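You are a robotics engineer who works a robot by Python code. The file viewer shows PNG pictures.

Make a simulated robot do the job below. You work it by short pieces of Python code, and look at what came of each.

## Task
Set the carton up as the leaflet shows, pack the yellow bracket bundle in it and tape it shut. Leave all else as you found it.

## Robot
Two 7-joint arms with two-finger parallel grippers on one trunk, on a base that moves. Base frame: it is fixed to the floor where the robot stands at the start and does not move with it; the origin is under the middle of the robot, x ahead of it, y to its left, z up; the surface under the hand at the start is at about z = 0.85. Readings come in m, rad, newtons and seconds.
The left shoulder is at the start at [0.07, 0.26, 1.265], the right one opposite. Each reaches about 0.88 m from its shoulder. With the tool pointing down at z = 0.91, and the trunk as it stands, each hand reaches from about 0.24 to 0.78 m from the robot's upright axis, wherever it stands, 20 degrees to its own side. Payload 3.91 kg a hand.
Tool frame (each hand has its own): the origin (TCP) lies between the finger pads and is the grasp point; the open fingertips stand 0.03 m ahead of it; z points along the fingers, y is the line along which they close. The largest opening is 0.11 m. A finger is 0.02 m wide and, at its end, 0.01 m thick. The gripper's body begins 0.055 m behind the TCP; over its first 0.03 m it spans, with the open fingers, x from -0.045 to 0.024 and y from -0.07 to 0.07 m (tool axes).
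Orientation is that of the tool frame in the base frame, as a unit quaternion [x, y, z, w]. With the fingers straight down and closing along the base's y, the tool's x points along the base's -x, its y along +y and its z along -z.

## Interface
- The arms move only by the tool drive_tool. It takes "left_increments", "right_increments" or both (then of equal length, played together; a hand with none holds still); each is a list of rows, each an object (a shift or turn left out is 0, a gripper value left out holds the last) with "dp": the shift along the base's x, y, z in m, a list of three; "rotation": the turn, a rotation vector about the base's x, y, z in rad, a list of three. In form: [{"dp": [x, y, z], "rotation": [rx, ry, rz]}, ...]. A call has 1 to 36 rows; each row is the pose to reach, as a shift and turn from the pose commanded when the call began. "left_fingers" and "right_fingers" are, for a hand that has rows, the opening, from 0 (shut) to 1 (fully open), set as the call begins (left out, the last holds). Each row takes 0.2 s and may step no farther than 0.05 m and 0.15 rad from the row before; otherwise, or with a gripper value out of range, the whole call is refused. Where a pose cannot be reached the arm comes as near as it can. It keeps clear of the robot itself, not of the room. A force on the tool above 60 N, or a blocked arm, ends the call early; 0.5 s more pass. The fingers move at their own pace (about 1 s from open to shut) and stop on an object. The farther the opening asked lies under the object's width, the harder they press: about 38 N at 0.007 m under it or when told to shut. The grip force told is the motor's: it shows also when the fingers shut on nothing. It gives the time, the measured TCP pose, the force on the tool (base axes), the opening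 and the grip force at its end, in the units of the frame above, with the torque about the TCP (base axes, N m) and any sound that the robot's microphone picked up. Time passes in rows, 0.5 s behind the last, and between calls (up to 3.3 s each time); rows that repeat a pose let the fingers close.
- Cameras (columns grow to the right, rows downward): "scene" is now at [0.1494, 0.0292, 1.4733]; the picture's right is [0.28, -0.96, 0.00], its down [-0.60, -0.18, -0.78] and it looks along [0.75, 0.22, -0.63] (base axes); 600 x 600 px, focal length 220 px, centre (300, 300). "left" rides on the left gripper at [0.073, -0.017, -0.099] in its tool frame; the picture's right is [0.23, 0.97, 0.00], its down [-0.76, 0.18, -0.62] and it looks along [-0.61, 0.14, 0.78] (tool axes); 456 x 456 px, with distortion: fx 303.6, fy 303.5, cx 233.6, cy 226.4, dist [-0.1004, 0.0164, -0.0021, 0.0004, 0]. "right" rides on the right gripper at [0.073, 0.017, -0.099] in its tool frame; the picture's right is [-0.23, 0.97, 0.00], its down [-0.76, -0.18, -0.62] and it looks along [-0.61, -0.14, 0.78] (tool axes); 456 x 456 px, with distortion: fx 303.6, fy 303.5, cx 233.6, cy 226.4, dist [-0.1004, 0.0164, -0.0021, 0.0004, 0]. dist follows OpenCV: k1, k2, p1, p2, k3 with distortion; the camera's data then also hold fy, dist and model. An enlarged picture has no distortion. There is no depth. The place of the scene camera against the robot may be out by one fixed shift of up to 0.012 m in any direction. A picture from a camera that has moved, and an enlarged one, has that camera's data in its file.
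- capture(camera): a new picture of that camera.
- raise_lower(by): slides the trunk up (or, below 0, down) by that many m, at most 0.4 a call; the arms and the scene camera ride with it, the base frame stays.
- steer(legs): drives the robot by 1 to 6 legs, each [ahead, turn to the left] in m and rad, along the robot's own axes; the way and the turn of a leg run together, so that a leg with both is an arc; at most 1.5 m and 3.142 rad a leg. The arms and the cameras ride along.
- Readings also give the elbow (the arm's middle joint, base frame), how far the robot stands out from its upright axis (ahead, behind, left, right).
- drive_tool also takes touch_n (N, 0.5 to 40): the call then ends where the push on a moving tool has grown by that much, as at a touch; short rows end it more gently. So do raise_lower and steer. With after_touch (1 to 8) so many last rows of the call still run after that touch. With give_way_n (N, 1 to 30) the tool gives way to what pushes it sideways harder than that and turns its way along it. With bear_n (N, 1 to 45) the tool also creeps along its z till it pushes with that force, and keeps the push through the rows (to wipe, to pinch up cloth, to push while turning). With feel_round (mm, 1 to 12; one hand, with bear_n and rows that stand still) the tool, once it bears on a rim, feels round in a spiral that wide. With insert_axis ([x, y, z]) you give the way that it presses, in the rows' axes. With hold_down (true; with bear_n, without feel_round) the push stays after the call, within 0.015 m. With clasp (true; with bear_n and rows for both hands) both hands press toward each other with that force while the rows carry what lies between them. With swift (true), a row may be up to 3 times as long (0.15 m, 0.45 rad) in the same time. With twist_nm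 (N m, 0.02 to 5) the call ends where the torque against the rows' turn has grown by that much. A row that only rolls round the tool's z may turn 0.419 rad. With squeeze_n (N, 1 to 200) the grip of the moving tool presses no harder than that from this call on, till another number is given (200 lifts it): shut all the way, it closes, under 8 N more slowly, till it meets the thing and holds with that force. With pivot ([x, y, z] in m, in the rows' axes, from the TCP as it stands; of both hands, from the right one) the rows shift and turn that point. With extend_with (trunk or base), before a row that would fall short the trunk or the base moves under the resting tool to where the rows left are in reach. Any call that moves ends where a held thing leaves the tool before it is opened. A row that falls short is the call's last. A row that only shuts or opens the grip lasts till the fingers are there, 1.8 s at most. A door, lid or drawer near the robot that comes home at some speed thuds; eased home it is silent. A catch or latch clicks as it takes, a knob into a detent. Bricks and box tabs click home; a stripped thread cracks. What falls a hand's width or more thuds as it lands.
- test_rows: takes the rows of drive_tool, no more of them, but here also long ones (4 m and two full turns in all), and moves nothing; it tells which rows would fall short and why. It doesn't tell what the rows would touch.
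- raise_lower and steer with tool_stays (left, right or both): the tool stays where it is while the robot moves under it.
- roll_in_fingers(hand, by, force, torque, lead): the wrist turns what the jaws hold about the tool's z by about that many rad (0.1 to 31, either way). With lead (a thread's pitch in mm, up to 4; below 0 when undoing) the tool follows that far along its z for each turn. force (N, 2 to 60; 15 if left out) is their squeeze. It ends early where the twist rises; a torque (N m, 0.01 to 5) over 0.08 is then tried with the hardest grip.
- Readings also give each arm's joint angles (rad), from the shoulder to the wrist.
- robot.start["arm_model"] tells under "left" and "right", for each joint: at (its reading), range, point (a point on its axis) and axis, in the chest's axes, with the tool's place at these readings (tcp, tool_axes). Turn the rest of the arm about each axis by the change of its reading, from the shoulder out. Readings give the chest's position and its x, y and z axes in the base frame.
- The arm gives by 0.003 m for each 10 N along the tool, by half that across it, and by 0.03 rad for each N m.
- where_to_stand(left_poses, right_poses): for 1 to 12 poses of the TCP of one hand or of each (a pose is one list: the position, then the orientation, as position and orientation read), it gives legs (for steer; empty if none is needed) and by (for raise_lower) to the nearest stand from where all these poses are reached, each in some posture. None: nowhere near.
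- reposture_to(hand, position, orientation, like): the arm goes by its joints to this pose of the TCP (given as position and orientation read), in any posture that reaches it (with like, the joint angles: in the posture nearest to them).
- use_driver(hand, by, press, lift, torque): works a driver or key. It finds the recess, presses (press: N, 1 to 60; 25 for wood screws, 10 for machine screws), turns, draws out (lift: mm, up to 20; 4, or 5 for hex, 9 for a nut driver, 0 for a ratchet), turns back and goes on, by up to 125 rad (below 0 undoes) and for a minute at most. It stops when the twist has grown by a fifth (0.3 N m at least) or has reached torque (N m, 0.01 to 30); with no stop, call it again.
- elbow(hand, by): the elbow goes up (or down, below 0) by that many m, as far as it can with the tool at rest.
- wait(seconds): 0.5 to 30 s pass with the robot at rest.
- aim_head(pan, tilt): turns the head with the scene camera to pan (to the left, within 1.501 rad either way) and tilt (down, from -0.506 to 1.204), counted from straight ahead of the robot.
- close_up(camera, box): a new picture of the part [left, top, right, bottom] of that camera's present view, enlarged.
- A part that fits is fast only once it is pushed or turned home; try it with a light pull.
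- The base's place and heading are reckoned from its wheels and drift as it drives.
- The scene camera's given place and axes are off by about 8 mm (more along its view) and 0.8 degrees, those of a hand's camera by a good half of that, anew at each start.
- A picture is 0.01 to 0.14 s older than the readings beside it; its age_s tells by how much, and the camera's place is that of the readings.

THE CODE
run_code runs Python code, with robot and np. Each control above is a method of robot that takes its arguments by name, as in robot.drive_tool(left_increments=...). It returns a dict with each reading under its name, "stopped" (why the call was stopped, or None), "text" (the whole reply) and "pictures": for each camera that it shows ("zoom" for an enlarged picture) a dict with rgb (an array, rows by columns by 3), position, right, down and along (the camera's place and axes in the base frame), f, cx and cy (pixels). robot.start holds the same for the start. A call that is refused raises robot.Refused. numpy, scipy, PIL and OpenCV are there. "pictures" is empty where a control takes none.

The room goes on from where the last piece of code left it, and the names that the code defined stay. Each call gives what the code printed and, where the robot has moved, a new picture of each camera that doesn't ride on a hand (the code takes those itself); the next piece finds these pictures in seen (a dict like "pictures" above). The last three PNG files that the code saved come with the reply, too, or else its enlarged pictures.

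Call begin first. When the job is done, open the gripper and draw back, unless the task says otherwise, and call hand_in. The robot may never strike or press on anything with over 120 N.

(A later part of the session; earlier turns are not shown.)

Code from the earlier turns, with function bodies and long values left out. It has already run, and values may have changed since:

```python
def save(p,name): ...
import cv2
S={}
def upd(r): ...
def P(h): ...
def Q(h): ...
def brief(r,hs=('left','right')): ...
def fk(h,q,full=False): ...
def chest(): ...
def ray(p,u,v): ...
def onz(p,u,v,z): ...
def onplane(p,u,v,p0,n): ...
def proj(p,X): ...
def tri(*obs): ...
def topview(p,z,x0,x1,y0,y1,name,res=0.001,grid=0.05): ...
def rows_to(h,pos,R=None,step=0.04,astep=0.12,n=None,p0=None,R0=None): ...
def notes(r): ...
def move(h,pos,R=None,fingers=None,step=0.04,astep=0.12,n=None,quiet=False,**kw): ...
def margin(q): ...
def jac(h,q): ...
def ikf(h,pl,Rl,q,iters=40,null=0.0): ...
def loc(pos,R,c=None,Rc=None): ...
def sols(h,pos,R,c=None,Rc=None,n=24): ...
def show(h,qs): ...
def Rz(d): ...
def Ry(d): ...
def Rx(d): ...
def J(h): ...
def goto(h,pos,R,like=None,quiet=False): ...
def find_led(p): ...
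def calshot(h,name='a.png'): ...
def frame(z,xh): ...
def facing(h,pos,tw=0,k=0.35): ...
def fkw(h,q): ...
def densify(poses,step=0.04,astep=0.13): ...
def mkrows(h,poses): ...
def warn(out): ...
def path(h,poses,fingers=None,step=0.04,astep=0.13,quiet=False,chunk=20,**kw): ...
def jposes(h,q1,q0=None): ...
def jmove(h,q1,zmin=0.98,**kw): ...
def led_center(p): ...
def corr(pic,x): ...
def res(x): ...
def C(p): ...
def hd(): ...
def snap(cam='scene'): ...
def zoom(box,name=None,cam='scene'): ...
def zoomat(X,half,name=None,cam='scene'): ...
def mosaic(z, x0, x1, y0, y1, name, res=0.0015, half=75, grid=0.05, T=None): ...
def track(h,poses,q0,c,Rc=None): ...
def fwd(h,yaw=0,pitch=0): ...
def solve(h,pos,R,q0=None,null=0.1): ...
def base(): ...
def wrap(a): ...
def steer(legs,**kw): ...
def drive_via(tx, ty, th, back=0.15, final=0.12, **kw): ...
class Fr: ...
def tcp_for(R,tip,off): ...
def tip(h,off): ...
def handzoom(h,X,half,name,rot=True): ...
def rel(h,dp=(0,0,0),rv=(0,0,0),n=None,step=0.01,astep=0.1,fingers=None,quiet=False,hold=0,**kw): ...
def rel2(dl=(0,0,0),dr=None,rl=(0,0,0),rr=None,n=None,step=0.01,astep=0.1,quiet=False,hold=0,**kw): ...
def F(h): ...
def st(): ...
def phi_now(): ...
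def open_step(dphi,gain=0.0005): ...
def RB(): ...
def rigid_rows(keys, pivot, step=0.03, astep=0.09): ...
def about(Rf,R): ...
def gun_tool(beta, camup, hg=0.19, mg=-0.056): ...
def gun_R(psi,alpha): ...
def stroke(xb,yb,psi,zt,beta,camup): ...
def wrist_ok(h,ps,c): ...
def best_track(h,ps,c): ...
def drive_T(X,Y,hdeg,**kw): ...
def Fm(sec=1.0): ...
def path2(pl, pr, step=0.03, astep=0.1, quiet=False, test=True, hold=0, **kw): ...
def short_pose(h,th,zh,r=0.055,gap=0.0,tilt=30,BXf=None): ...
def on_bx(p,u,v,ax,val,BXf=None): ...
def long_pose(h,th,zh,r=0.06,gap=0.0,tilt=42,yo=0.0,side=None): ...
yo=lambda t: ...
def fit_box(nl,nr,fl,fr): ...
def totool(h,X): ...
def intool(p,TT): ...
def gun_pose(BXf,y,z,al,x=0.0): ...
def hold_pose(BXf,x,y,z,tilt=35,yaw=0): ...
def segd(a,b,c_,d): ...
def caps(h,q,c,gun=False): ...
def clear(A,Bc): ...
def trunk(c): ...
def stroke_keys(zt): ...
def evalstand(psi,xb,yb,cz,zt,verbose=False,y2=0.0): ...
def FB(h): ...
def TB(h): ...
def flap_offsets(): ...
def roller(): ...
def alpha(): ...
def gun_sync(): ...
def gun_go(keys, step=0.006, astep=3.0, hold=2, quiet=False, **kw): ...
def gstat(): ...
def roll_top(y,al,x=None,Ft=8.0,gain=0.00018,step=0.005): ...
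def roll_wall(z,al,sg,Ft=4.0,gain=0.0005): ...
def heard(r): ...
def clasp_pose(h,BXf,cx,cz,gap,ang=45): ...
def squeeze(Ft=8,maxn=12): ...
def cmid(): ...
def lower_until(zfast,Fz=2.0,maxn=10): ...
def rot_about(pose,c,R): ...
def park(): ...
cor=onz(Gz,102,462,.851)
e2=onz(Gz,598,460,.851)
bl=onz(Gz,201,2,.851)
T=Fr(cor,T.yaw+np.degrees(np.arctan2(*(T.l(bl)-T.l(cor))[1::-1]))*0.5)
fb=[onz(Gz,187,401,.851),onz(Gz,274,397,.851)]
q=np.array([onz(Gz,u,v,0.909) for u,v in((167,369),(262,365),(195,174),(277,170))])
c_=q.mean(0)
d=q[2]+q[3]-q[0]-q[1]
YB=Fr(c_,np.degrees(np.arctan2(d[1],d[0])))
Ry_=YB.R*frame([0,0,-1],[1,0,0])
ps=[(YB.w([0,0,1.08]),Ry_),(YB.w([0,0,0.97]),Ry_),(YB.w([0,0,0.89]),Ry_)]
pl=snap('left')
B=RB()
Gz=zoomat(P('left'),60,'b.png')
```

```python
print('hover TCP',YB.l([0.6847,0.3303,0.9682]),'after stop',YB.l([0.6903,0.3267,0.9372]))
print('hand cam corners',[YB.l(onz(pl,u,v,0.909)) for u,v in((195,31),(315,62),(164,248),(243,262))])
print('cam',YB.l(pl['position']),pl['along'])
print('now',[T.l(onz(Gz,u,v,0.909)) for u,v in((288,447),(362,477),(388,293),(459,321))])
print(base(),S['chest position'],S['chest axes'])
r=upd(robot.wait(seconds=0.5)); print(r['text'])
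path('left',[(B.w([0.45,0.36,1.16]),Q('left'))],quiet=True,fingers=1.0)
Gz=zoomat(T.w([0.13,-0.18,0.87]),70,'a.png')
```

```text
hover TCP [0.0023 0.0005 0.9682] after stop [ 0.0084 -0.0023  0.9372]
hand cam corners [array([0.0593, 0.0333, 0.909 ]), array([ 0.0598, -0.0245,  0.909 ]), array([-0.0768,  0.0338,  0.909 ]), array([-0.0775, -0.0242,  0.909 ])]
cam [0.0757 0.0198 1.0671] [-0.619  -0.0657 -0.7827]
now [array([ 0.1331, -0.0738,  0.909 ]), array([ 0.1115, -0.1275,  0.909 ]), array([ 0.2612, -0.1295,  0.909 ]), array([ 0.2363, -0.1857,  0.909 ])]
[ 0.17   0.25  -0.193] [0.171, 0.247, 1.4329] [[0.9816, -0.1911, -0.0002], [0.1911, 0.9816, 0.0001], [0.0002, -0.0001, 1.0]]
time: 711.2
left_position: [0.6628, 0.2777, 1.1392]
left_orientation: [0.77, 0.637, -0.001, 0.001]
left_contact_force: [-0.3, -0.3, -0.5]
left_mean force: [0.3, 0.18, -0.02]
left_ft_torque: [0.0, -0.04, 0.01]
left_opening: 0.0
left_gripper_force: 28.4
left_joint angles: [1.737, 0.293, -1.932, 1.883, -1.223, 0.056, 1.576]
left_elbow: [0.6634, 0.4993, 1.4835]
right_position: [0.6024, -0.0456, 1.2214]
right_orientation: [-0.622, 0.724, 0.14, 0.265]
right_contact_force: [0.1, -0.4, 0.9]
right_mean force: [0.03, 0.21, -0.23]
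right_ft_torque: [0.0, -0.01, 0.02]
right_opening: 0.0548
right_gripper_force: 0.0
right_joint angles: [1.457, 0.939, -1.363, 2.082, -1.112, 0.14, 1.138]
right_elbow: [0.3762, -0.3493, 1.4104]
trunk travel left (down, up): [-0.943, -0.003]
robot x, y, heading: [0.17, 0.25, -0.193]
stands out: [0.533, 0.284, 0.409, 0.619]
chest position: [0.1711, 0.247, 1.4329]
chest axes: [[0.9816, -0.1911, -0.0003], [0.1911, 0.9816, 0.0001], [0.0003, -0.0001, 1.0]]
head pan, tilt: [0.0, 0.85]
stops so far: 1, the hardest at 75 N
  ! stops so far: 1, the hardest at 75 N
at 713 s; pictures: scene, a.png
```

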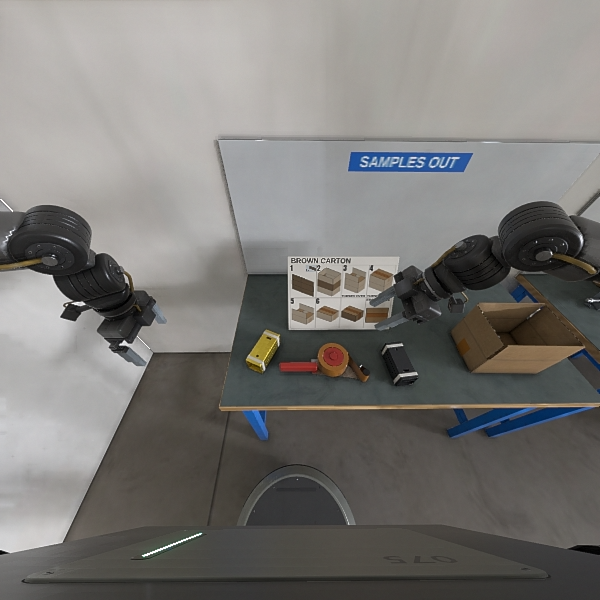

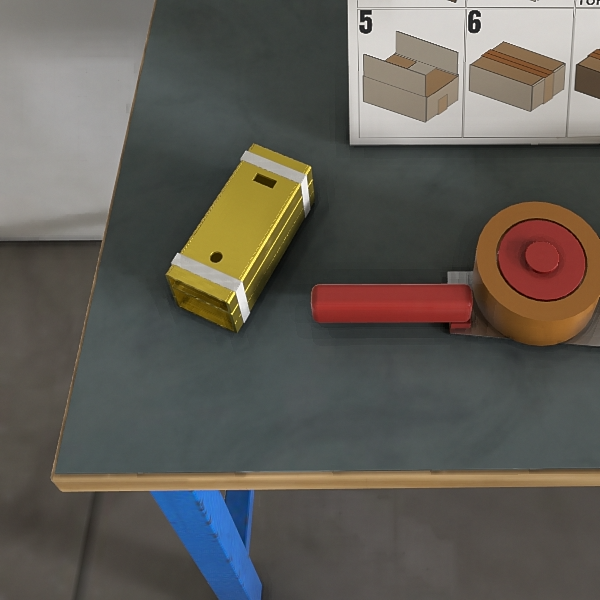

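```python
def warn(out):
    bad=False
    keys=('time:','left_','right_','trunk travel','robot x','stands out','chest ','head pan','left joints allow','right joints allow','stops so far')
    for l in out['text'].split('\n'):
        if not l.startswith(keys):
            print('  !',l)
            if 'out of reach' in l: bad=True
    return bad or out['stopped'] is not None
def ok(r):
    if r.get('bad'): raise Exception('move ended early')
    return r
q=np.array([onz(Gz,u,v,0.909) for u,v in((165,274),(229,299),(252,144),(313,168))]); c_=q.mean(0); d=q[2]+q[3]-q[0]-q[1]
YB=Fr(c_,np.degrees(np.arctan2(d[1],d[0]))); print(T.l(c_),YB.yaw-T.yaw,[np.round(YB.l(x),4) for x in q])
print('gun handle end',T.l(onz(Gz,312,297,0.897)))
def yellow_centre(p,z=0.909):
    hsv=cv2.cvtColor(np.asarray(p['rgb']).astype(np.uint8),cv2.COLOR_RGB2HSV)
    m=((hsv[...,0]>22)&(hsv[...,0]<34)&(hsv[...,1]>120)&(hsv[...,2]>70)).astype(np.uint8)
    m=cv2.morphologyEx(m,cv2.MORPH_CLOSE,np.ones((25,25)))
    cs,_=cv2.findContours(m,cv2.RETR_EXTERNAL,cv2.CHAIN_APPROX_SIMPLE); cn=max(cs,key=cv2.contourArea)[:,0]
    W=np.array([YB.l(onz(p,float(u),float(v),z)) for u,v in cn]); return W[:,:2].min(0),W[:,:2].max(0)
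Ry_=YB.R*frame([0,0,-1],[1,0,0])
ps=[(YB.w([0,0,1.1]),Ry_),(YB.w([0,0,0.965]),Ry_),(YB.w([0,0,0.889]),Ry_)]
print(robot.test_rows(left_increments=mkrows('left',ps))['text'])
ok(path('left',ps[:2],fingers=0.85,step=0.035,astep=0.12))
pl=snap('left'); save(pl,'a.png'); lo,hi=yellow_centre(pl); print(lo,hi)
assert abs(lo[1]+hi[1])/2<0.009 and hi[1]-lo[1]<0.075
r=path('left',[ps[2]],step=0.012,touch_n=5)
pl=snap('left'); save(pl,'b.png')
ok(r); rel('left',fingers=0.0,hold=4)
```

```text
[ 0.1861 -0.1286  0.909 ] -25.02455306455937 [array([-0.0706,  0.029 ,  0.909 ]), array([-0.0668, -0.029 ,  0.909 ]), array([0.068 , 0.0308, 0.909 ]), array([ 0.0694, -0.0308,  0.909 ])]
gun handle end [ 0.1211 -0.1914  0.897 ]
every row is in reach
t=719.2 stopped=None
 left p=[0.7459 0.2609 0.9671] q=[ 0.949 -0.315  0.001  0.002] F=[0.0, -1.3, 0.1] T=[0.0, -0.04, 0.0] open=0.0938 g=0.0
  j [ 1.478  0.106 -2.217  1.248 -0.913  0.105 -0.808]
[-0.0759 -0.0249] [0.063  0.0331]
t=722.7 stopped=None
 left p=[0.7462 0.26   0.8875] q=[ 0.951 -0.31   0.     0.001] F=[0.7, 0.9, -0.4] T=[-0.02, 0.0, 0.01] open=0.0938 g=0.0
  j [ 1.278  0.037 -2.21   0.956 -0.869  0.099 -0.955]
t=724.2 stopped=None
 left p=[0.7459 0.2603 0.8871] q=[ 0.951 -0.309  0.001  0.   ] F=[-0.3, 0.5, 0.6] T=[-0.11, 0.14, 0.1] open=0.0601 g=38.5
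at 724 s; pictures: scene, a.png, b.png
```

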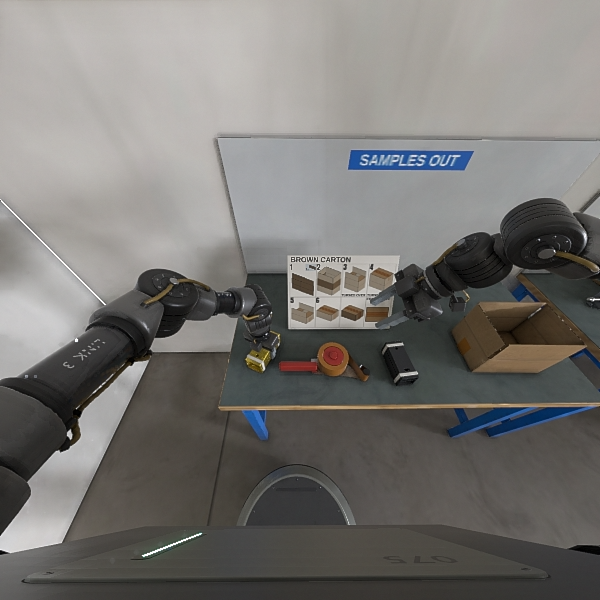

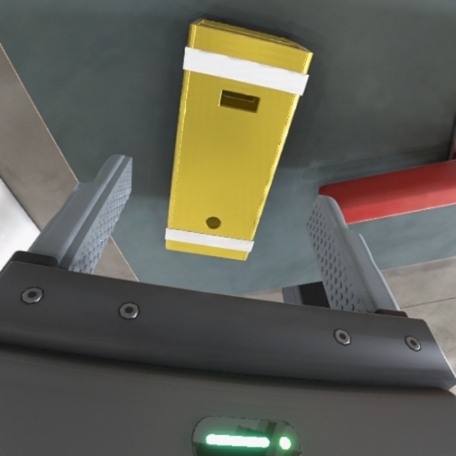

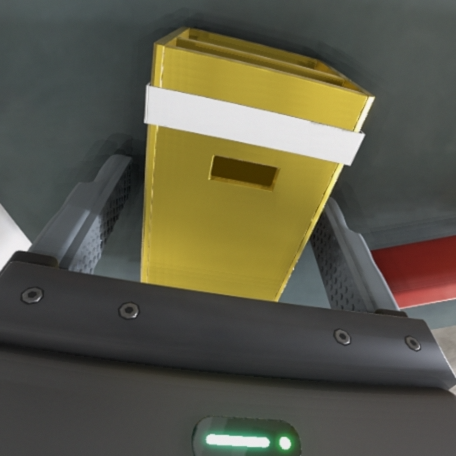

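```python
ZG=P('left')[2]
ok(rel('left',[0,0,0.03],step=0.006,hold=4))
B=RB()
ok(path('left',[(P('left')+B.R.apply([-0.05,0.02,0.15]),Q('left')),(B.w([0.48,0.12,1.14]),B.R*frame([0,0,-1],[0,1,0]))],step=0.025,astep=0.1,chunk=36))
ok(path('right',[(B.w([0.45,-0.35,1.22]),Q('right'))],quiet=True))
Gz=zoomat(P('left'),60,'b.png')
drive_T(-0.31,-1.0,0,back=0.25,final=0.3)
print('robot in table frame',T.l(np.r_[base()[:2],0]),np.degrees(base()[2])-T.yaw); brief(S,['left'])
B=RB(); ok(path('left',[(B.w([0.48,0.27,1.14]),Q('left'))],quiet=True))
Ed=zoomat(T.w([0.2,-1.0,0.95]),70,'c.png')
```

```text
t=726.8 stopped=None
 left p=[0.7449 0.2594 0.9167] q=[ 0.951 -0.31   0.     0.   ] F=[-0.1, -0.4, -9.5] T=[-0.02, 0.0, -0.03] open=0.0603 g=37.6
t=732.8 stopped=None
 left p=[0.6648 0.2749 1.1408] q=[ 0.772  0.636 -0.001 -0.002] F=[0.2, 0.2, -9.5] T=[0.04, 0.04, 0.0] open=0.0603 g=37.8
  j [ 1.749  0.295 -1.911  1.883 -1.244  0.077  1.574]
[[-0.25   0.   ]
 [ 0.    -1.552]
 [ 0.748  0.   ]
 [ 0.     1.548]
 [ 0.3    0.   ]]
base [ 0.1037 -0.5141 -0.207 ] -11.86022635920804 stopped None out [0.537, 0.284, 0.408, 0.687]
robot in table frame [-0.2923 -1.0132  0.    ] -0.5708506750038431
t=750.1 stopped=None
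 left p=[ 0.5968 -0.4937  1.1409] q=[ 0.779  0.628 -0.002 -0.003] F=[-0.2, 0.0, -8.3] T=[0.04, 0.02, 0.03] open=0.0603 g=38.4
at 752 s; pictures: scene, b.png, c.png
```

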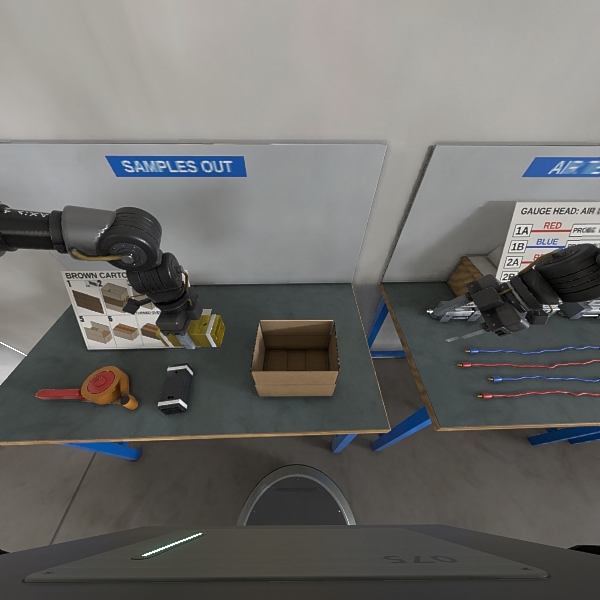

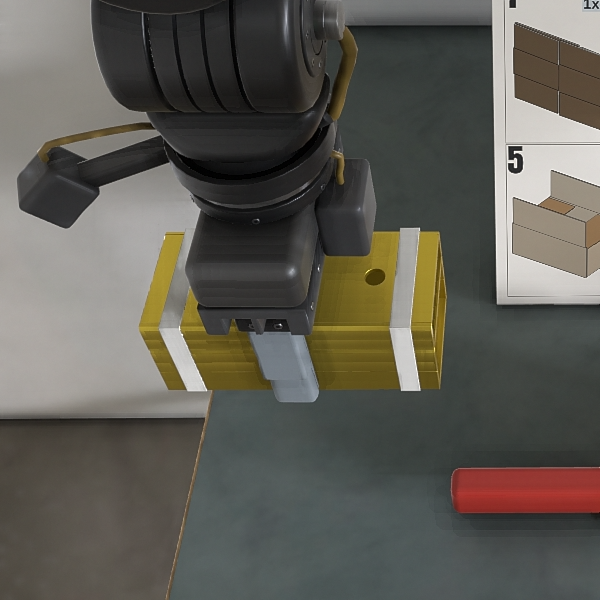

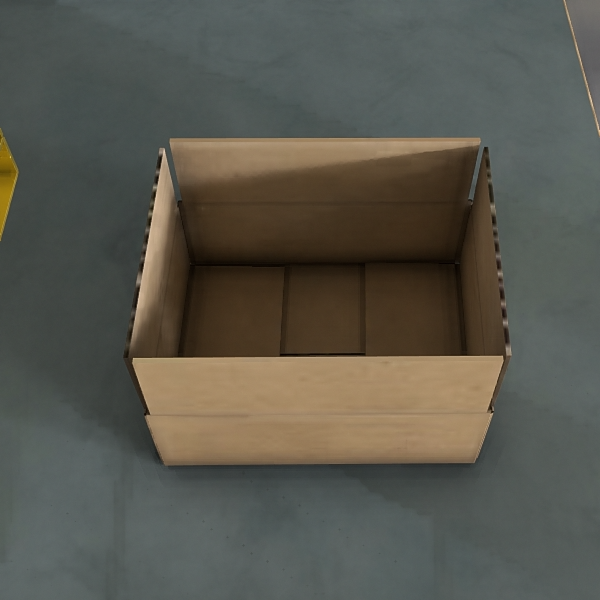

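```python
BX=fit_box(onz(Ed,133,358,1.039),onz(Ed,504,357,1.039),onz(Ed,170,139,1.039),onz(Ed,479,139,1.039))
print([BX.l(onz(Ed,u,v,z)) for u,v,z in((144,415,.954),(494,412,.954),(163,464,.852),(475,463,.852),(178,202,.954),(473,201,.954),(160,149,1.036),(127,357,1.036),(486,148,1.036),(509,355,1.036))])
Rp=BX.R*frame([0,0,-1],[0,1,0])
ps=[(BX.w([0,0,1.13]),Rp),(BX.w([0,0,1.09]),Rp),(BX.w([0,0,ZG+0.006]),Rp)]
print(robot.test_rows(left_increments=mkrows('left',ps))['text'])
ok(path('left',ps[:2],step=0.025))
pl=snap('left'); save(pl,'a.png')
Ed=zoomat(BX.w([0,0,1.02]),80,'c.png')
```

```text
centre T [ 0.2018 -1.0166  1.039 ] yaw T -0.6 skew -1.2 L 0.2337 W 0.1710
[array([-0.0893,  0.1237,  0.954 ]), array([-0.0882, -0.1204,  0.954 ]), array([-0.0889,  0.1236,  0.852 ]), array([-0.0893, -0.1192,  0.852 ]), array([0.0843, 0.1184, 0.954 ]), array([ 0.0851, -0.1236,  0.954 ]), array([0.0784, 0.1217, 1.036 ]), array([-0.0834,  0.1235,  1.036 ]), array([ 0.0793, -0.1231,  1.036 ]), array([-0.0829, -0.1195,  1.036 ])]
every row is in reach
t=754.6 stopped=None
 left p=[ 0.5889 -0.6138  1.0898] q=[0.778 0.628 0.002 0.   ] F=[0.5, 0.0, -9.0] T=[0.02, -0.04, -0.03] open=0.0603 g=37.8
  j [ 1.651 -0.044 -1.974  1.511 -1.171  0.099  1.559]
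at 755 s; pictures: scene, a.png, c.png
```

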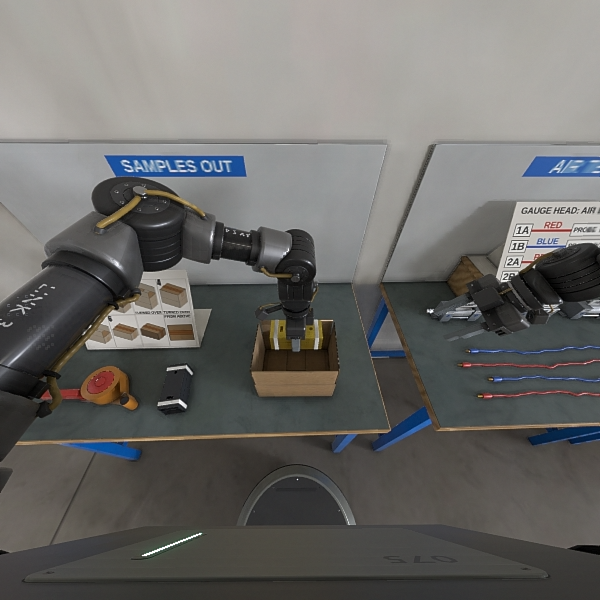

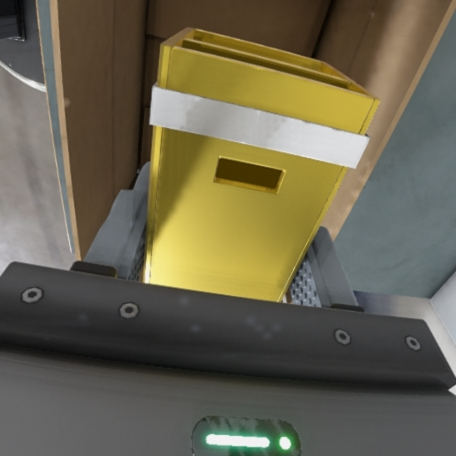

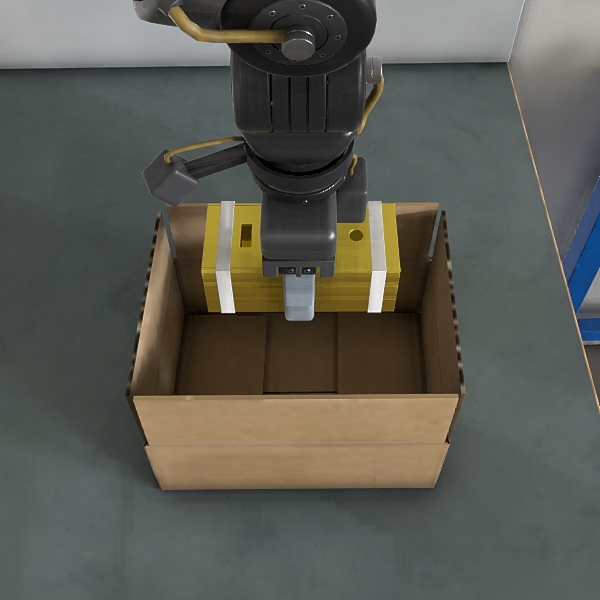

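```python
ok(path('left',[(BX.w([-0.002,-0.010,1.085]),Rp)],quiet=True))
r=path('left',[(BX.w([-0.002,-0.010,ZG+0.016]),Rp)],step=0.012,touch_n=4)
Ed=zoomat(BX.w([0,0,0.98]),70,'a.png')
ok(r)
for i in range(10):
    rel('left',[0,0,-0.002],hold=3,quiet=True); print(P('left')[2],F('left'))
    if F('left')[2]>-2: break
Ed=zoomat(BX.w([0,0,0.98]),70,'c.png')
```

```text
t=763.3 stopped=None
 left p=[ 0.5831 -0.6236  0.9032] q=[ 0.775  0.632  0.001 -0.001] F=[0.4, -0.2, -9.7] T=[-0.02, 0.0, 0.02] open=0.0603 g=37.4
  j [ 1.253 -0.175 -2.135  1.025 -0.986 -0.024  1.292]
0.9017 [-0.3  0.1 -8.7]
0.8987 [ 0.5 -0.4 -9. ]
0.8973 [-0.3 -0.7 -8.9]
0.8959 [-1.2 -0.1 -9.1]
0.8948 [ 0.   0.6 -5.2]
0.8947 [ 2.2 -1.2  1.6]
at 769 s; pictures: scene, a.png, c.png
```

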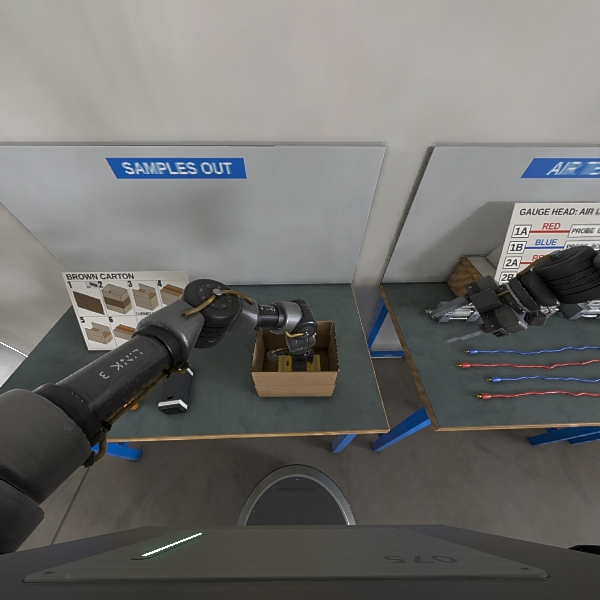

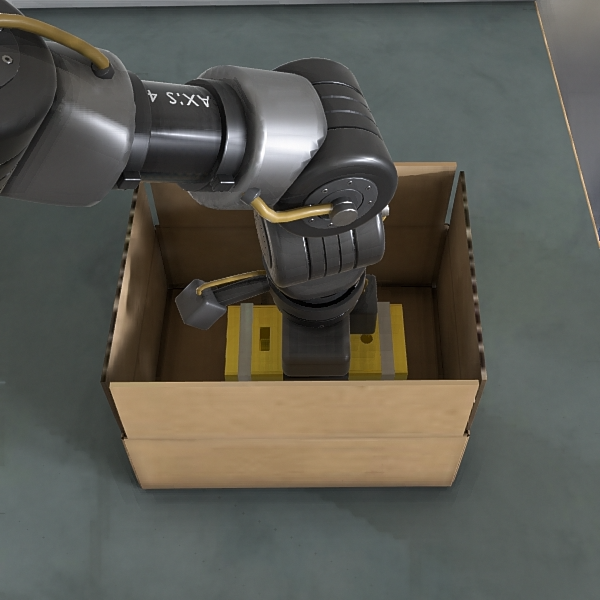

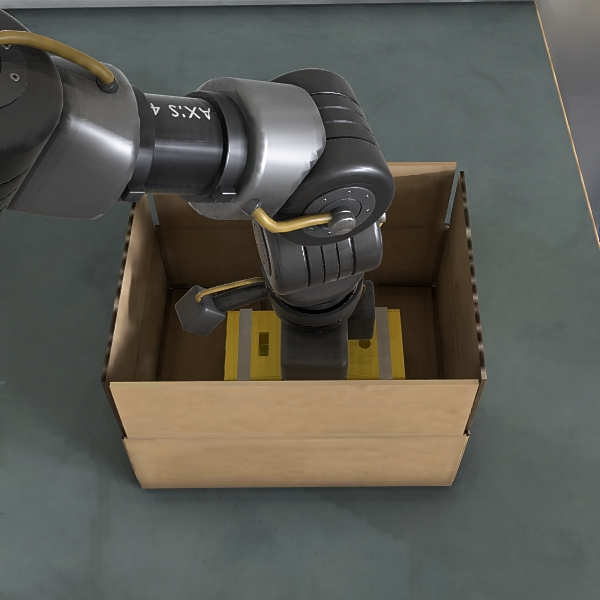

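```python
rel('left',fingers=0.72,hold=3)
ok(path('left',[(BX.w([-0.002,-0.010,1.1]),Rp)],step=0.015,quiet=True,touch_n=5))
ok(path('left',[(BX.w([0,0.22,1.13]),BX.R*frame([0,-0.5,-0.866],[0,1,0]))],quiet=True,fingers=0.0))
Ed=zoomat(BX.w([0,0,0.95]),70,'c.png')
```

```text
t=770.6 stopped=None
 left p=[ 0.5829 -0.6228  0.8953] q=[ 0.775  0.632  0.001 -0.001] F=[0.2, 0.4, -0.6] T=[-0.04, -0.03, -0.01] open=0.0787 g=0.0
at 782 s; pictures: scene, c.png
```

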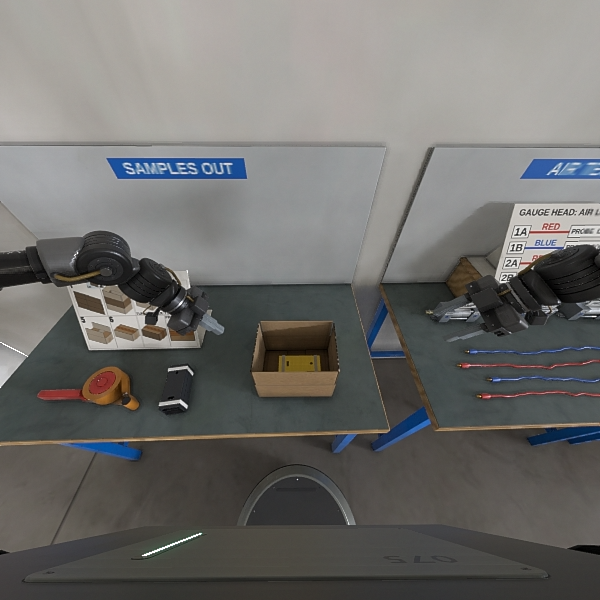

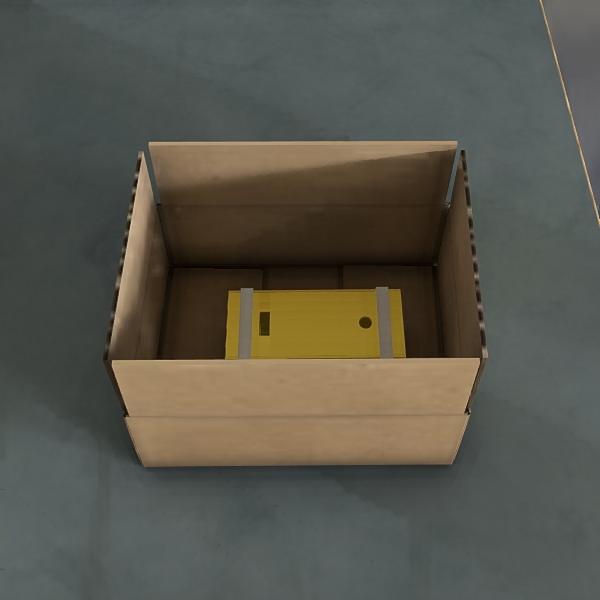

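```python
E1=zoomat(BX.w([-0.085,0.12,1.03]),25,'a.png'); E2=zoomat(BX.w([-0.085,-0.12,1.03]),25,'b.png')
E3=zoomat(BX.w([0,0,1.0]),52,'c.png')
```

```text
at 782 s; pictures: a.png, b.png, c.png
```

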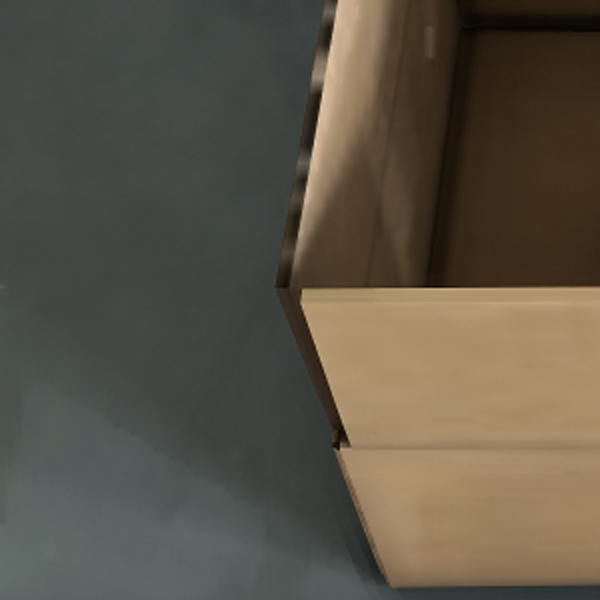

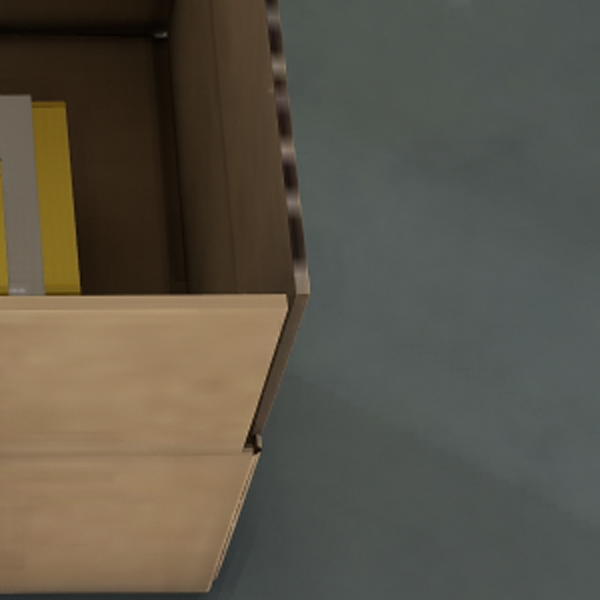

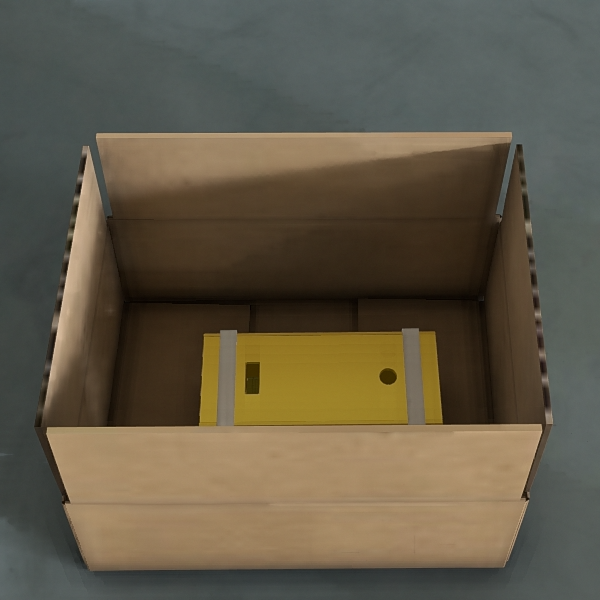

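```python
BX=fit_box(onz(E3,62,503,.954),onz(E3,530,498,.954),onz(E3,106,216,.954),onz(E3,503,214,.954))
BX=Fr(BX.w([0.001,0,0]),BX.yaw)
print([BX.l(onz(E3,u,v,z)) for u,v,z in((85,147,1.036),(38,427,1.036),(520,145,1.036),(549,424,1.036),(203,334,.916),(436,331,.916))])
ZH=0.9505
a=[short_pose(h,0,ZH,gap=0.04) for h in('left','right')]
ok(path2([(a[0][0]+[0,0,0.08],a[0][1]),a[0]],[(a[1][0]+[0,0,0.08],a[1][1]),a[1]],left_fingers=0.0,right_fingers=0.0,quiet=True))
a=[short_pose(h,0,ZH,gap=0.004) for h in('left','right')]
ok(path2([a[0]],[a[1]],step=0.01,quiet=True))
Ed=zoomat(BX.w([0,0,0.98]),90,'a.png')
for a0,a1 in((0,15),(20,45)):
    ths=np.arange(a0,a1+1,5)
    r=path2([short_pose('left',t,ZH) for t in ths],[short_pose('right',t,ZH) for t in ths],hold=3,quiet=True)
    print(a1,FB('left'),FB('right'))
    if r['bad'] or max(np.linalg.norm(F('left')),np.linalg.norm(F('right')))>9: break
Ed=zoomat(BX.w([0,0,0.98]),90,'c.png')
```

```text
centre T [ 0.2005 -1.016   0.954 ] yaw T -0.2 skew -1.7 L 0.2440 W 0.1748
[array([0.0793, 0.1209, 1.036 ]), array([-0.0833,  0.1252,  1.036 ]), array([ 0.0793, -0.1236,  1.036 ]), array([-0.0841, -0.1182,  1.036 ]), array([0.0268, 0.0593, 0.916 ]), array([ 0.0277, -0.0818,  0.916 ])]
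15 [-0.0685  2.8435  1.    ] [ 0.6599 -3.7436  0.5   ]
45 [0.4345 4.8848 0.    ] [ 0.2679 -3.8234  0.5   ]
at 790 s; pictures: scene, a.png, c.png
```

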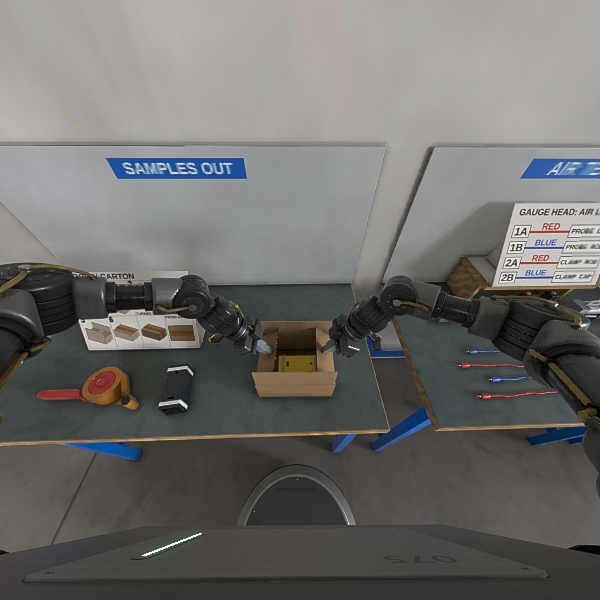

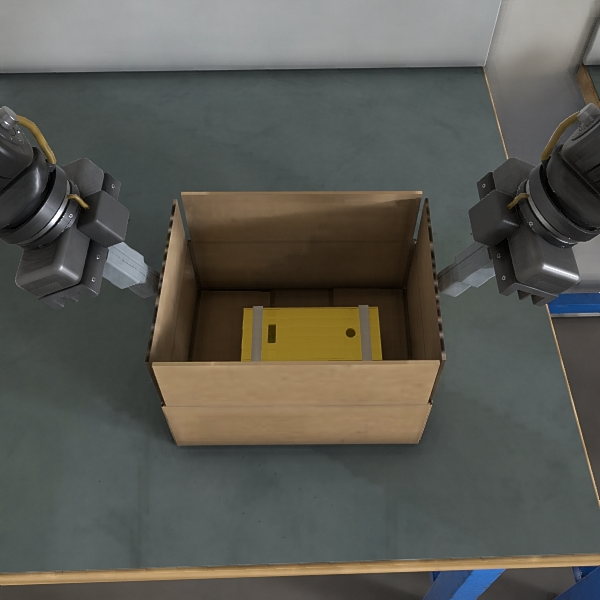

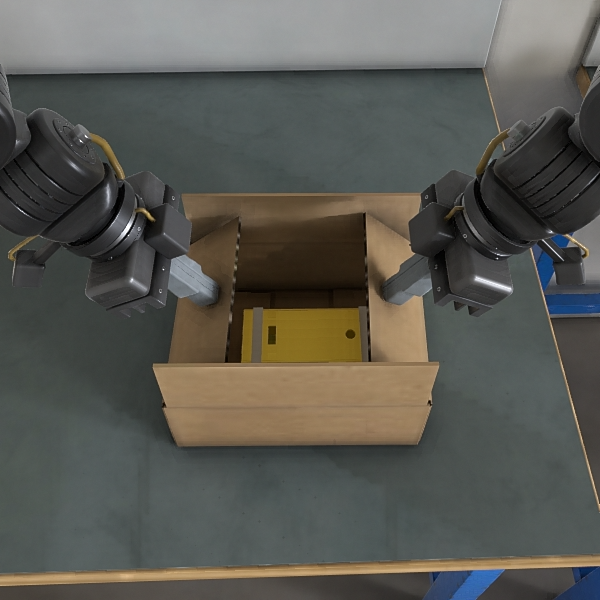

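```python
last=45
for ths in (np.arange(50,81,5),np.arange(85,106,5),[108,110],[112],[114],[116]):
    r=path2([short_pose('left',t,ZH) for t in ths],[short_pose('right',t,ZH) for t in ths],hold=3,quiet=True); last=ths[-1]
    print(last,FB('left'),FB('right'))
    if r['bad'] or max(np.linalg.norm(F('left')),np.linalg.norm(F('right')))>8: break
ths=np.arange(last-5,54,-5)
ok(path2([short_pose('left',t,ZH) for t in ths],[short_pose('right',t,ZH) for t in ths],hold=2,quiet=True))
a=[short_pose(h,0,ZH,gap=0.05) for h in('left','right')]
ok(path2([(a[0][0]+[0,0,0.04],a[0][1])],[(a[1][0]+[0,0,0.04],a[1][1])],quiet=True))
Ed=zoomat(BX.w([0,0,0.98]),60,'c.png')
```

```text
80 [-1.4204  2.4662  3.5   ] [ 1.4022 -2.8782  4.2   ]
105 [0.5845 1.1395 4.7   ] [-0.1578  0.274   3.8   ]
110 [-0.4865 -1.1195  4.1   ] [0.405  2.0214 4.1   ]
112 [ 0.3573 -1.2539  2.2   ] [0.7969 2.1012 3.6   ]
114 [-0.4466 -1.3155  4.    ] [-0.6296  0.5862  3.1   ]
116 [-0.4431 -2.3353  4.8   ] [0.1292 2.3735 4.8   ]
at 803 s; pictures: scene, c.png
```

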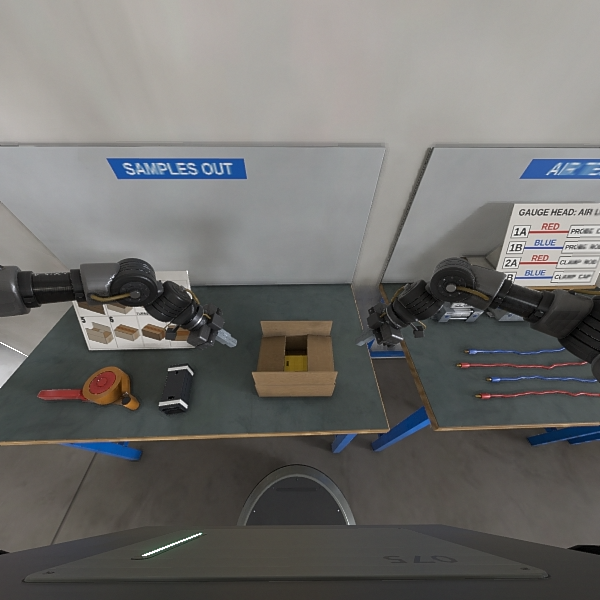

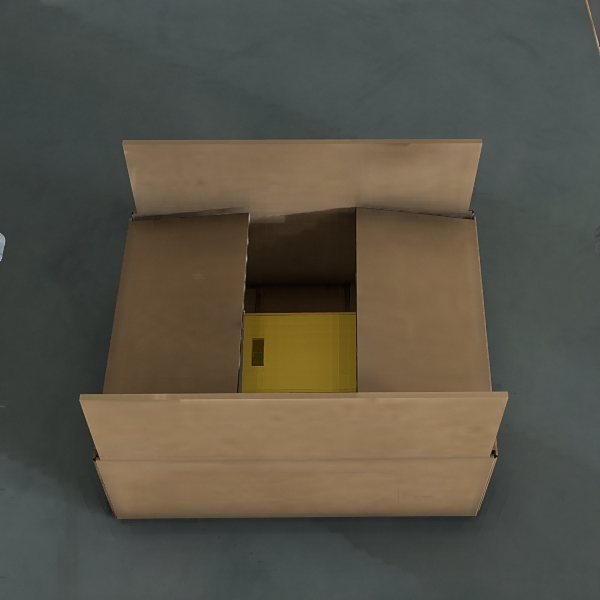

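```python
print([BX.l(onz(Ed,u,v,1.039)) for u,v in((80,398),(507,395),(122,141),(482,140))])
ZL=0.9538
a=[long_pose(h,0,ZL,gap=0.025) for h in('left','right')]
up=np.array([0,0,0.08])
ok(path2([(P('left')+[0,0,0.05],Q('left')),(a[0][0]+up,a[0][1]),a[0]],[(P('right')+[0,0,0.05],Q('right')),(a[1][0]+up,a[1][1]),a[1]],quiet=True))
a=[long_pose(h,0,ZL,gap=0.005) for h in('left','right')]
ok(path2([a[0]],[a[1]],step=0.01,quiet=True))
for a0,a1 in((0,25),(30,50),(55,70),(75,85)):
    ths=np.arange(a0,a1+1,5)
    r=path2([long_pose('left',t,ZL) for t in ths],[long_pose('right',t,ZL) for t in ths],hold=3,quiet=True)
    print(a1,FB('left'),FB('right'))
    if r['bad'] or max(np.linalg.norm(F('left')),np.linalg.norm(F('right')))>13: break
Ed=zoomat(BX.w([0,0,0.97]),70,'c.png')
```

```text
[array([-0.0864,  0.1199,  1.039 ]), array([-0.087 , -0.1131,  1.039 ]), array([0.0862, 0.1153, 1.039 ]), array([ 0.0856, -0.119 ,  1.039 ])]
25 [-11.2377   0.0599  -1.6   ] [12.1032 -0.8022 -5.    ]
at 810 s; pictures: scene, c.png
```

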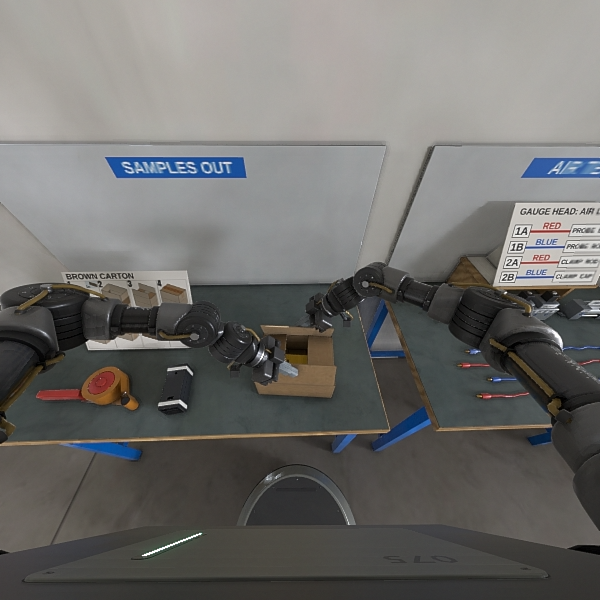

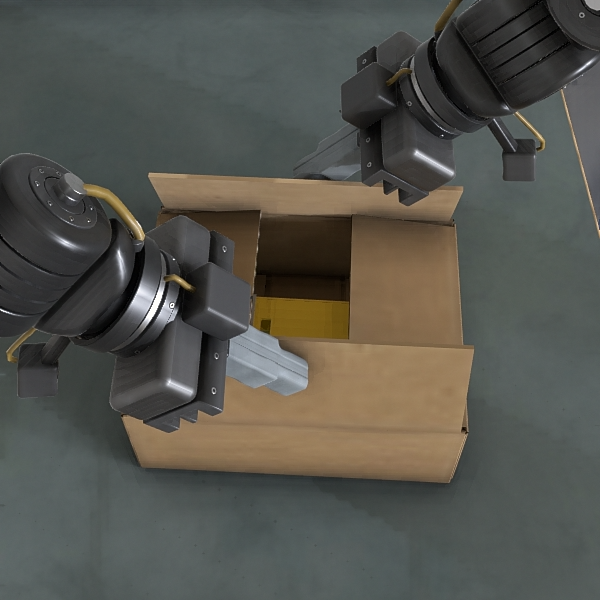

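```python
for ths,rr in (([28,31],0.059),([34,38],0.058),([42,46,50],0.058),([55,60],0.058),([65,70],0.058),([75,80,85],0.058)):
    r=path2([long_pose('left',t,ZL,r=rr) for t in ths],[long_pose('right',t,ZL,r=rr) for t in ths],hold=3,quiet=True)
    print(ths[-1],FB('left'),FB('right'))
    if r['bad'] or max(np.linalg.norm(F('left')),np.linalg.norm(F('right')))>17: break
Ed=zoomat(BX.w([0,0,0.97]),70,'c.png')
```

```text
31 [-28.0436   5.4156   0.    ] [27.4175 -5.8492 -4.8   ]
at 811 s; pictures: scene, c.png
```

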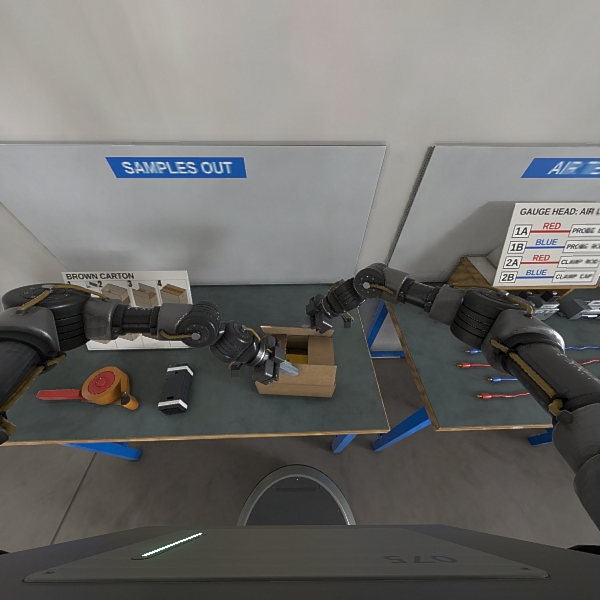

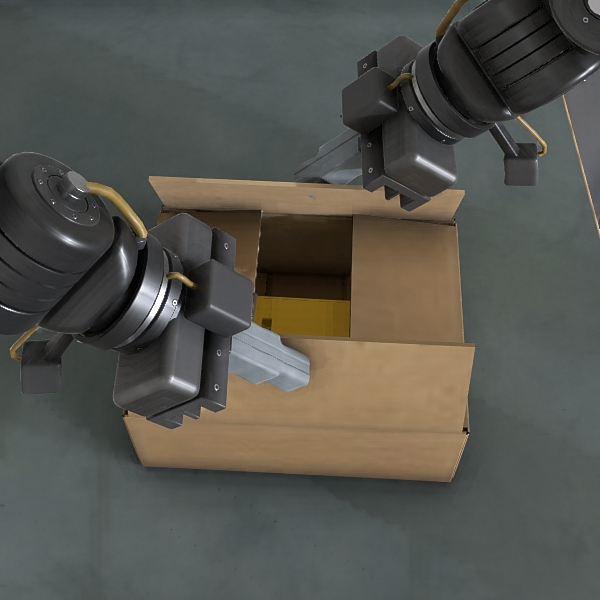

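```python
ths=[26,22,18,14,10,5,0]
r=path2([long_pose('left',t,ZL) for t in ths]+[long_pose('left',0,ZL,gap=0.025)],[long_pose('right',t,ZL) for t in ths]+[long_pose('right',0,ZL,gap=0.025)],step=0.008,quiet=True)
print(FB('left'),FB('right'))
rel2([0,0,0.08],step=0.02,quiet=True)
rel2(BX.R.apply([0.06,0.2,0.02]),BX.R.apply([-0.06,-0.2,0.02]),step=0.035,quiet=True)
Ed=zoomat(BX.w([0,0,0.98]),60,'c.png')
```

```text
[ 0.4136 -0.5281 -0.6   ] [0.4882 0.6096 0.    ]
at 817 s; pictures: scene, c.png
```

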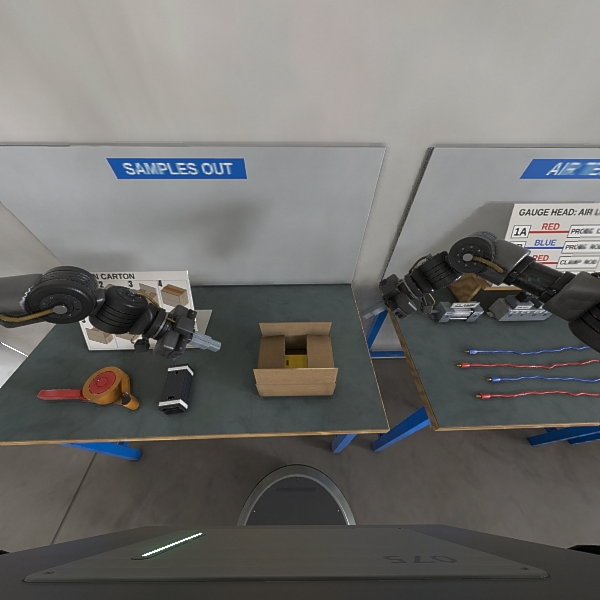

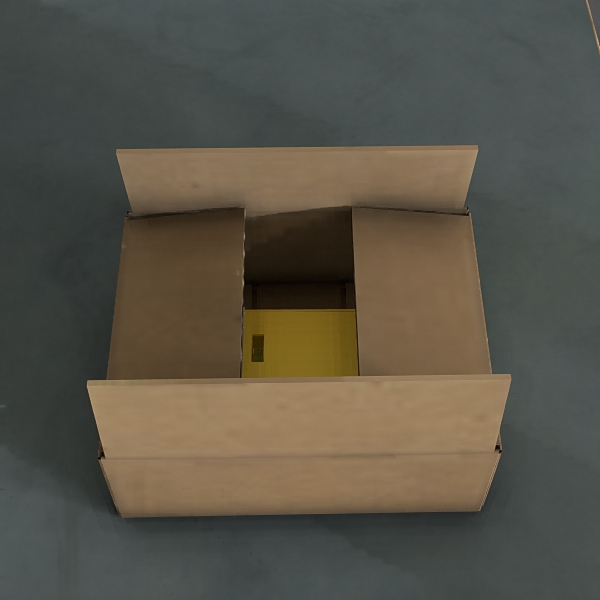

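```python
BX=fit_box(onz(Ed,98,458,.954),onz(Ed,503,451,.954),onz(Ed,125,214,.954),onz(Ed,470,210,.954))
BX=Fr(BX.w([0.001,0,0]),BX.yaw)
print([BX.l(onz(Ed,u,v,1.039)) for u,v in((87,384),(511,378),(116,150),(478,146))])
Rh=BX.R*frame([0,0,-1],[1,0,0])
def push_pose(th,side,z,xh,r=0.068,gap=0.0,y=0.0):
    R=frame(z,xh); th=np.radians(th); up=np.array([0,0,1.]); out=np.array([side,0,0.])
    u=-out*np.sin(th)+up*np.cos(th); n=out*np.cos(th)+up*np.sin(th)
    sup=0.01*abs(R.apply([1,0,0])@n)+0.01*abs(R.apply([0,1,0])@n)
    tipc=out*0.0848+[0,y,ZL]+r*u+n*(0.0032+sup+gap)
    return BX.w(tipc-0.03*R.apply([0,0,1])),BX.R*R
PZ=([0.6,-0.45,-0.66],[0,1,0])
hold_hi=(BX.w([0.04,0,1.10]),Rh); hold_lo=(BX.w([0.04,0,ZH+0.003-0.004+0.03]),Rh)
p0=push_pose(5,-1,*PZ,gap=0.025)
L=[(p0[0]+BX.R.apply([0,0.05,0.08]),p0[1]),p0,p0]+[push_pose(t,-1,*PZ) for t in(5,30,60,88)]
R_=[(BX.w([0.04,-0.05,1.13]),Rh),hold_hi]+[hold_lo]*5
print(robot.test_rows(left_increments=mkrows('left',L),right_increments=mkrows('right',R_))['text'])
ok(path2(L[:2],R_[:2],right_fingers=1.0,quiet=True))
Ed=zoomat(BX.w([0,0,1.02]),80,'c.png')
```

```text
centre T [ 0.2015 -1.0154  0.954 ] yaw T 0.2 skew 0.2 L 0.2445 W 0.1718
[array([-0.0786,  0.1172,  1.039 ]), array([-0.0789, -0.1165,  1.039 ]), array([0.0789, 0.1174, 1.039 ]), array([ 0.0791, -0.1168,  1.039 ])]
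left hand would fall short: row 1, 5, 6, 7 (row 1: joint 4 at its end (1 is at the shoulder); short by 0.022 m and 0.105 rad; another posture of the arm reaches the last pose; with extend_with the robot looks for a place from which the rows are in reach)
NOT MOVED: left hand would fall short: row 16, 17, 18 (row 16: joint 4 at its end (1 is at the shoulder); short by 0.011 m and 0.035 rad; another posture of the arm reaches the last pose; with extend_with the robot looks for a place from which the rows are in reach)
Traceback (most recent call last):
  File "code133", line 18, in <module>
    ok(path2(L[:2],R_[:2],right_fingers=1.0,quiet=True))
    ~~^^^^^^^^^^^^^^^^^^^^^^^^^^^^^^^^^^^^^^^^^^^^^^^^^^
  File "code122", line 11, in ok
    if r.get('bad'): raise Exception('move ended early')
                     ^^^^^^^^^^^^^^^^^^^^^^^^^^^^^^^^^^^
Exception: move ended early
at 817 s; pictures: scene
```

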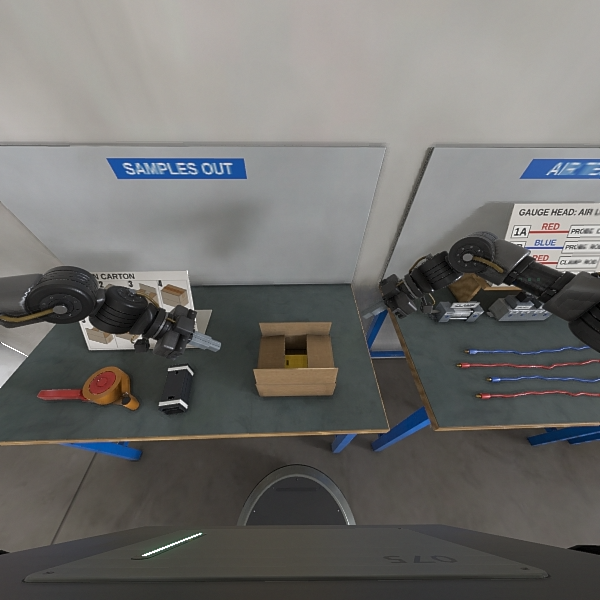

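```python
c,Rc=chest()
def to_chest_caps(h,pose,q0):
    q,e=ikf(h,*loc(*pose),q0,null=0.1); return caps(h,q,np.zeros(3)),q,e
ch,qh,e=to_chest_caps('right',hold_lo,J('right')); print(qh,e)
for z in ([0.5,-0.65,-0.55],[0.6,-0.65,-0.45],[0.7,-0.55,-0.45],[0.45,-0.5,-0.75],[0.75,-0.55,-0.3]):
    PZ=(z,[0,1,0]); p0=push_pose(5,-1,*PZ,gap=0.02)
    L=[(p0[0]+BX.R.apply([0,0.13,0.03]),p0[1]),p0,p0]+[push_pose(t,-1,*PZ) for t in(5,30,60,88)]
    cl,ql,e=to_chest_caps('left',L[-1],J('left'))
    print(z,clear(cl,ch),robot.test_rows(left_increments=mkrows('left',L),right_increments=mkrows('right',R_))['text'][:200])
```

```text
[ 1.3929 -0.1469 -2.0583  1.0422 -1.0843  0.0701 -0.3381] 1.2877288278075223e-08
[0.5, -0.65, -0.55] (0.02, 'fing', 'fing') every row is in reach
[0.6, -0.65, -0.45] (0.02, 'fing', 'fing') every row is in reach
[0.7, -0.55, -0.45] (0.021, 'fing', 'fing') every row is in reach
[0.45, -0.5, -0.75] (0.006, 'body', 'body') every row is in reach
[0.75, -0.55, -0.3] (0.021, 'fing', 'fing') every row is in reach
at 817 s; pictures: scene
```

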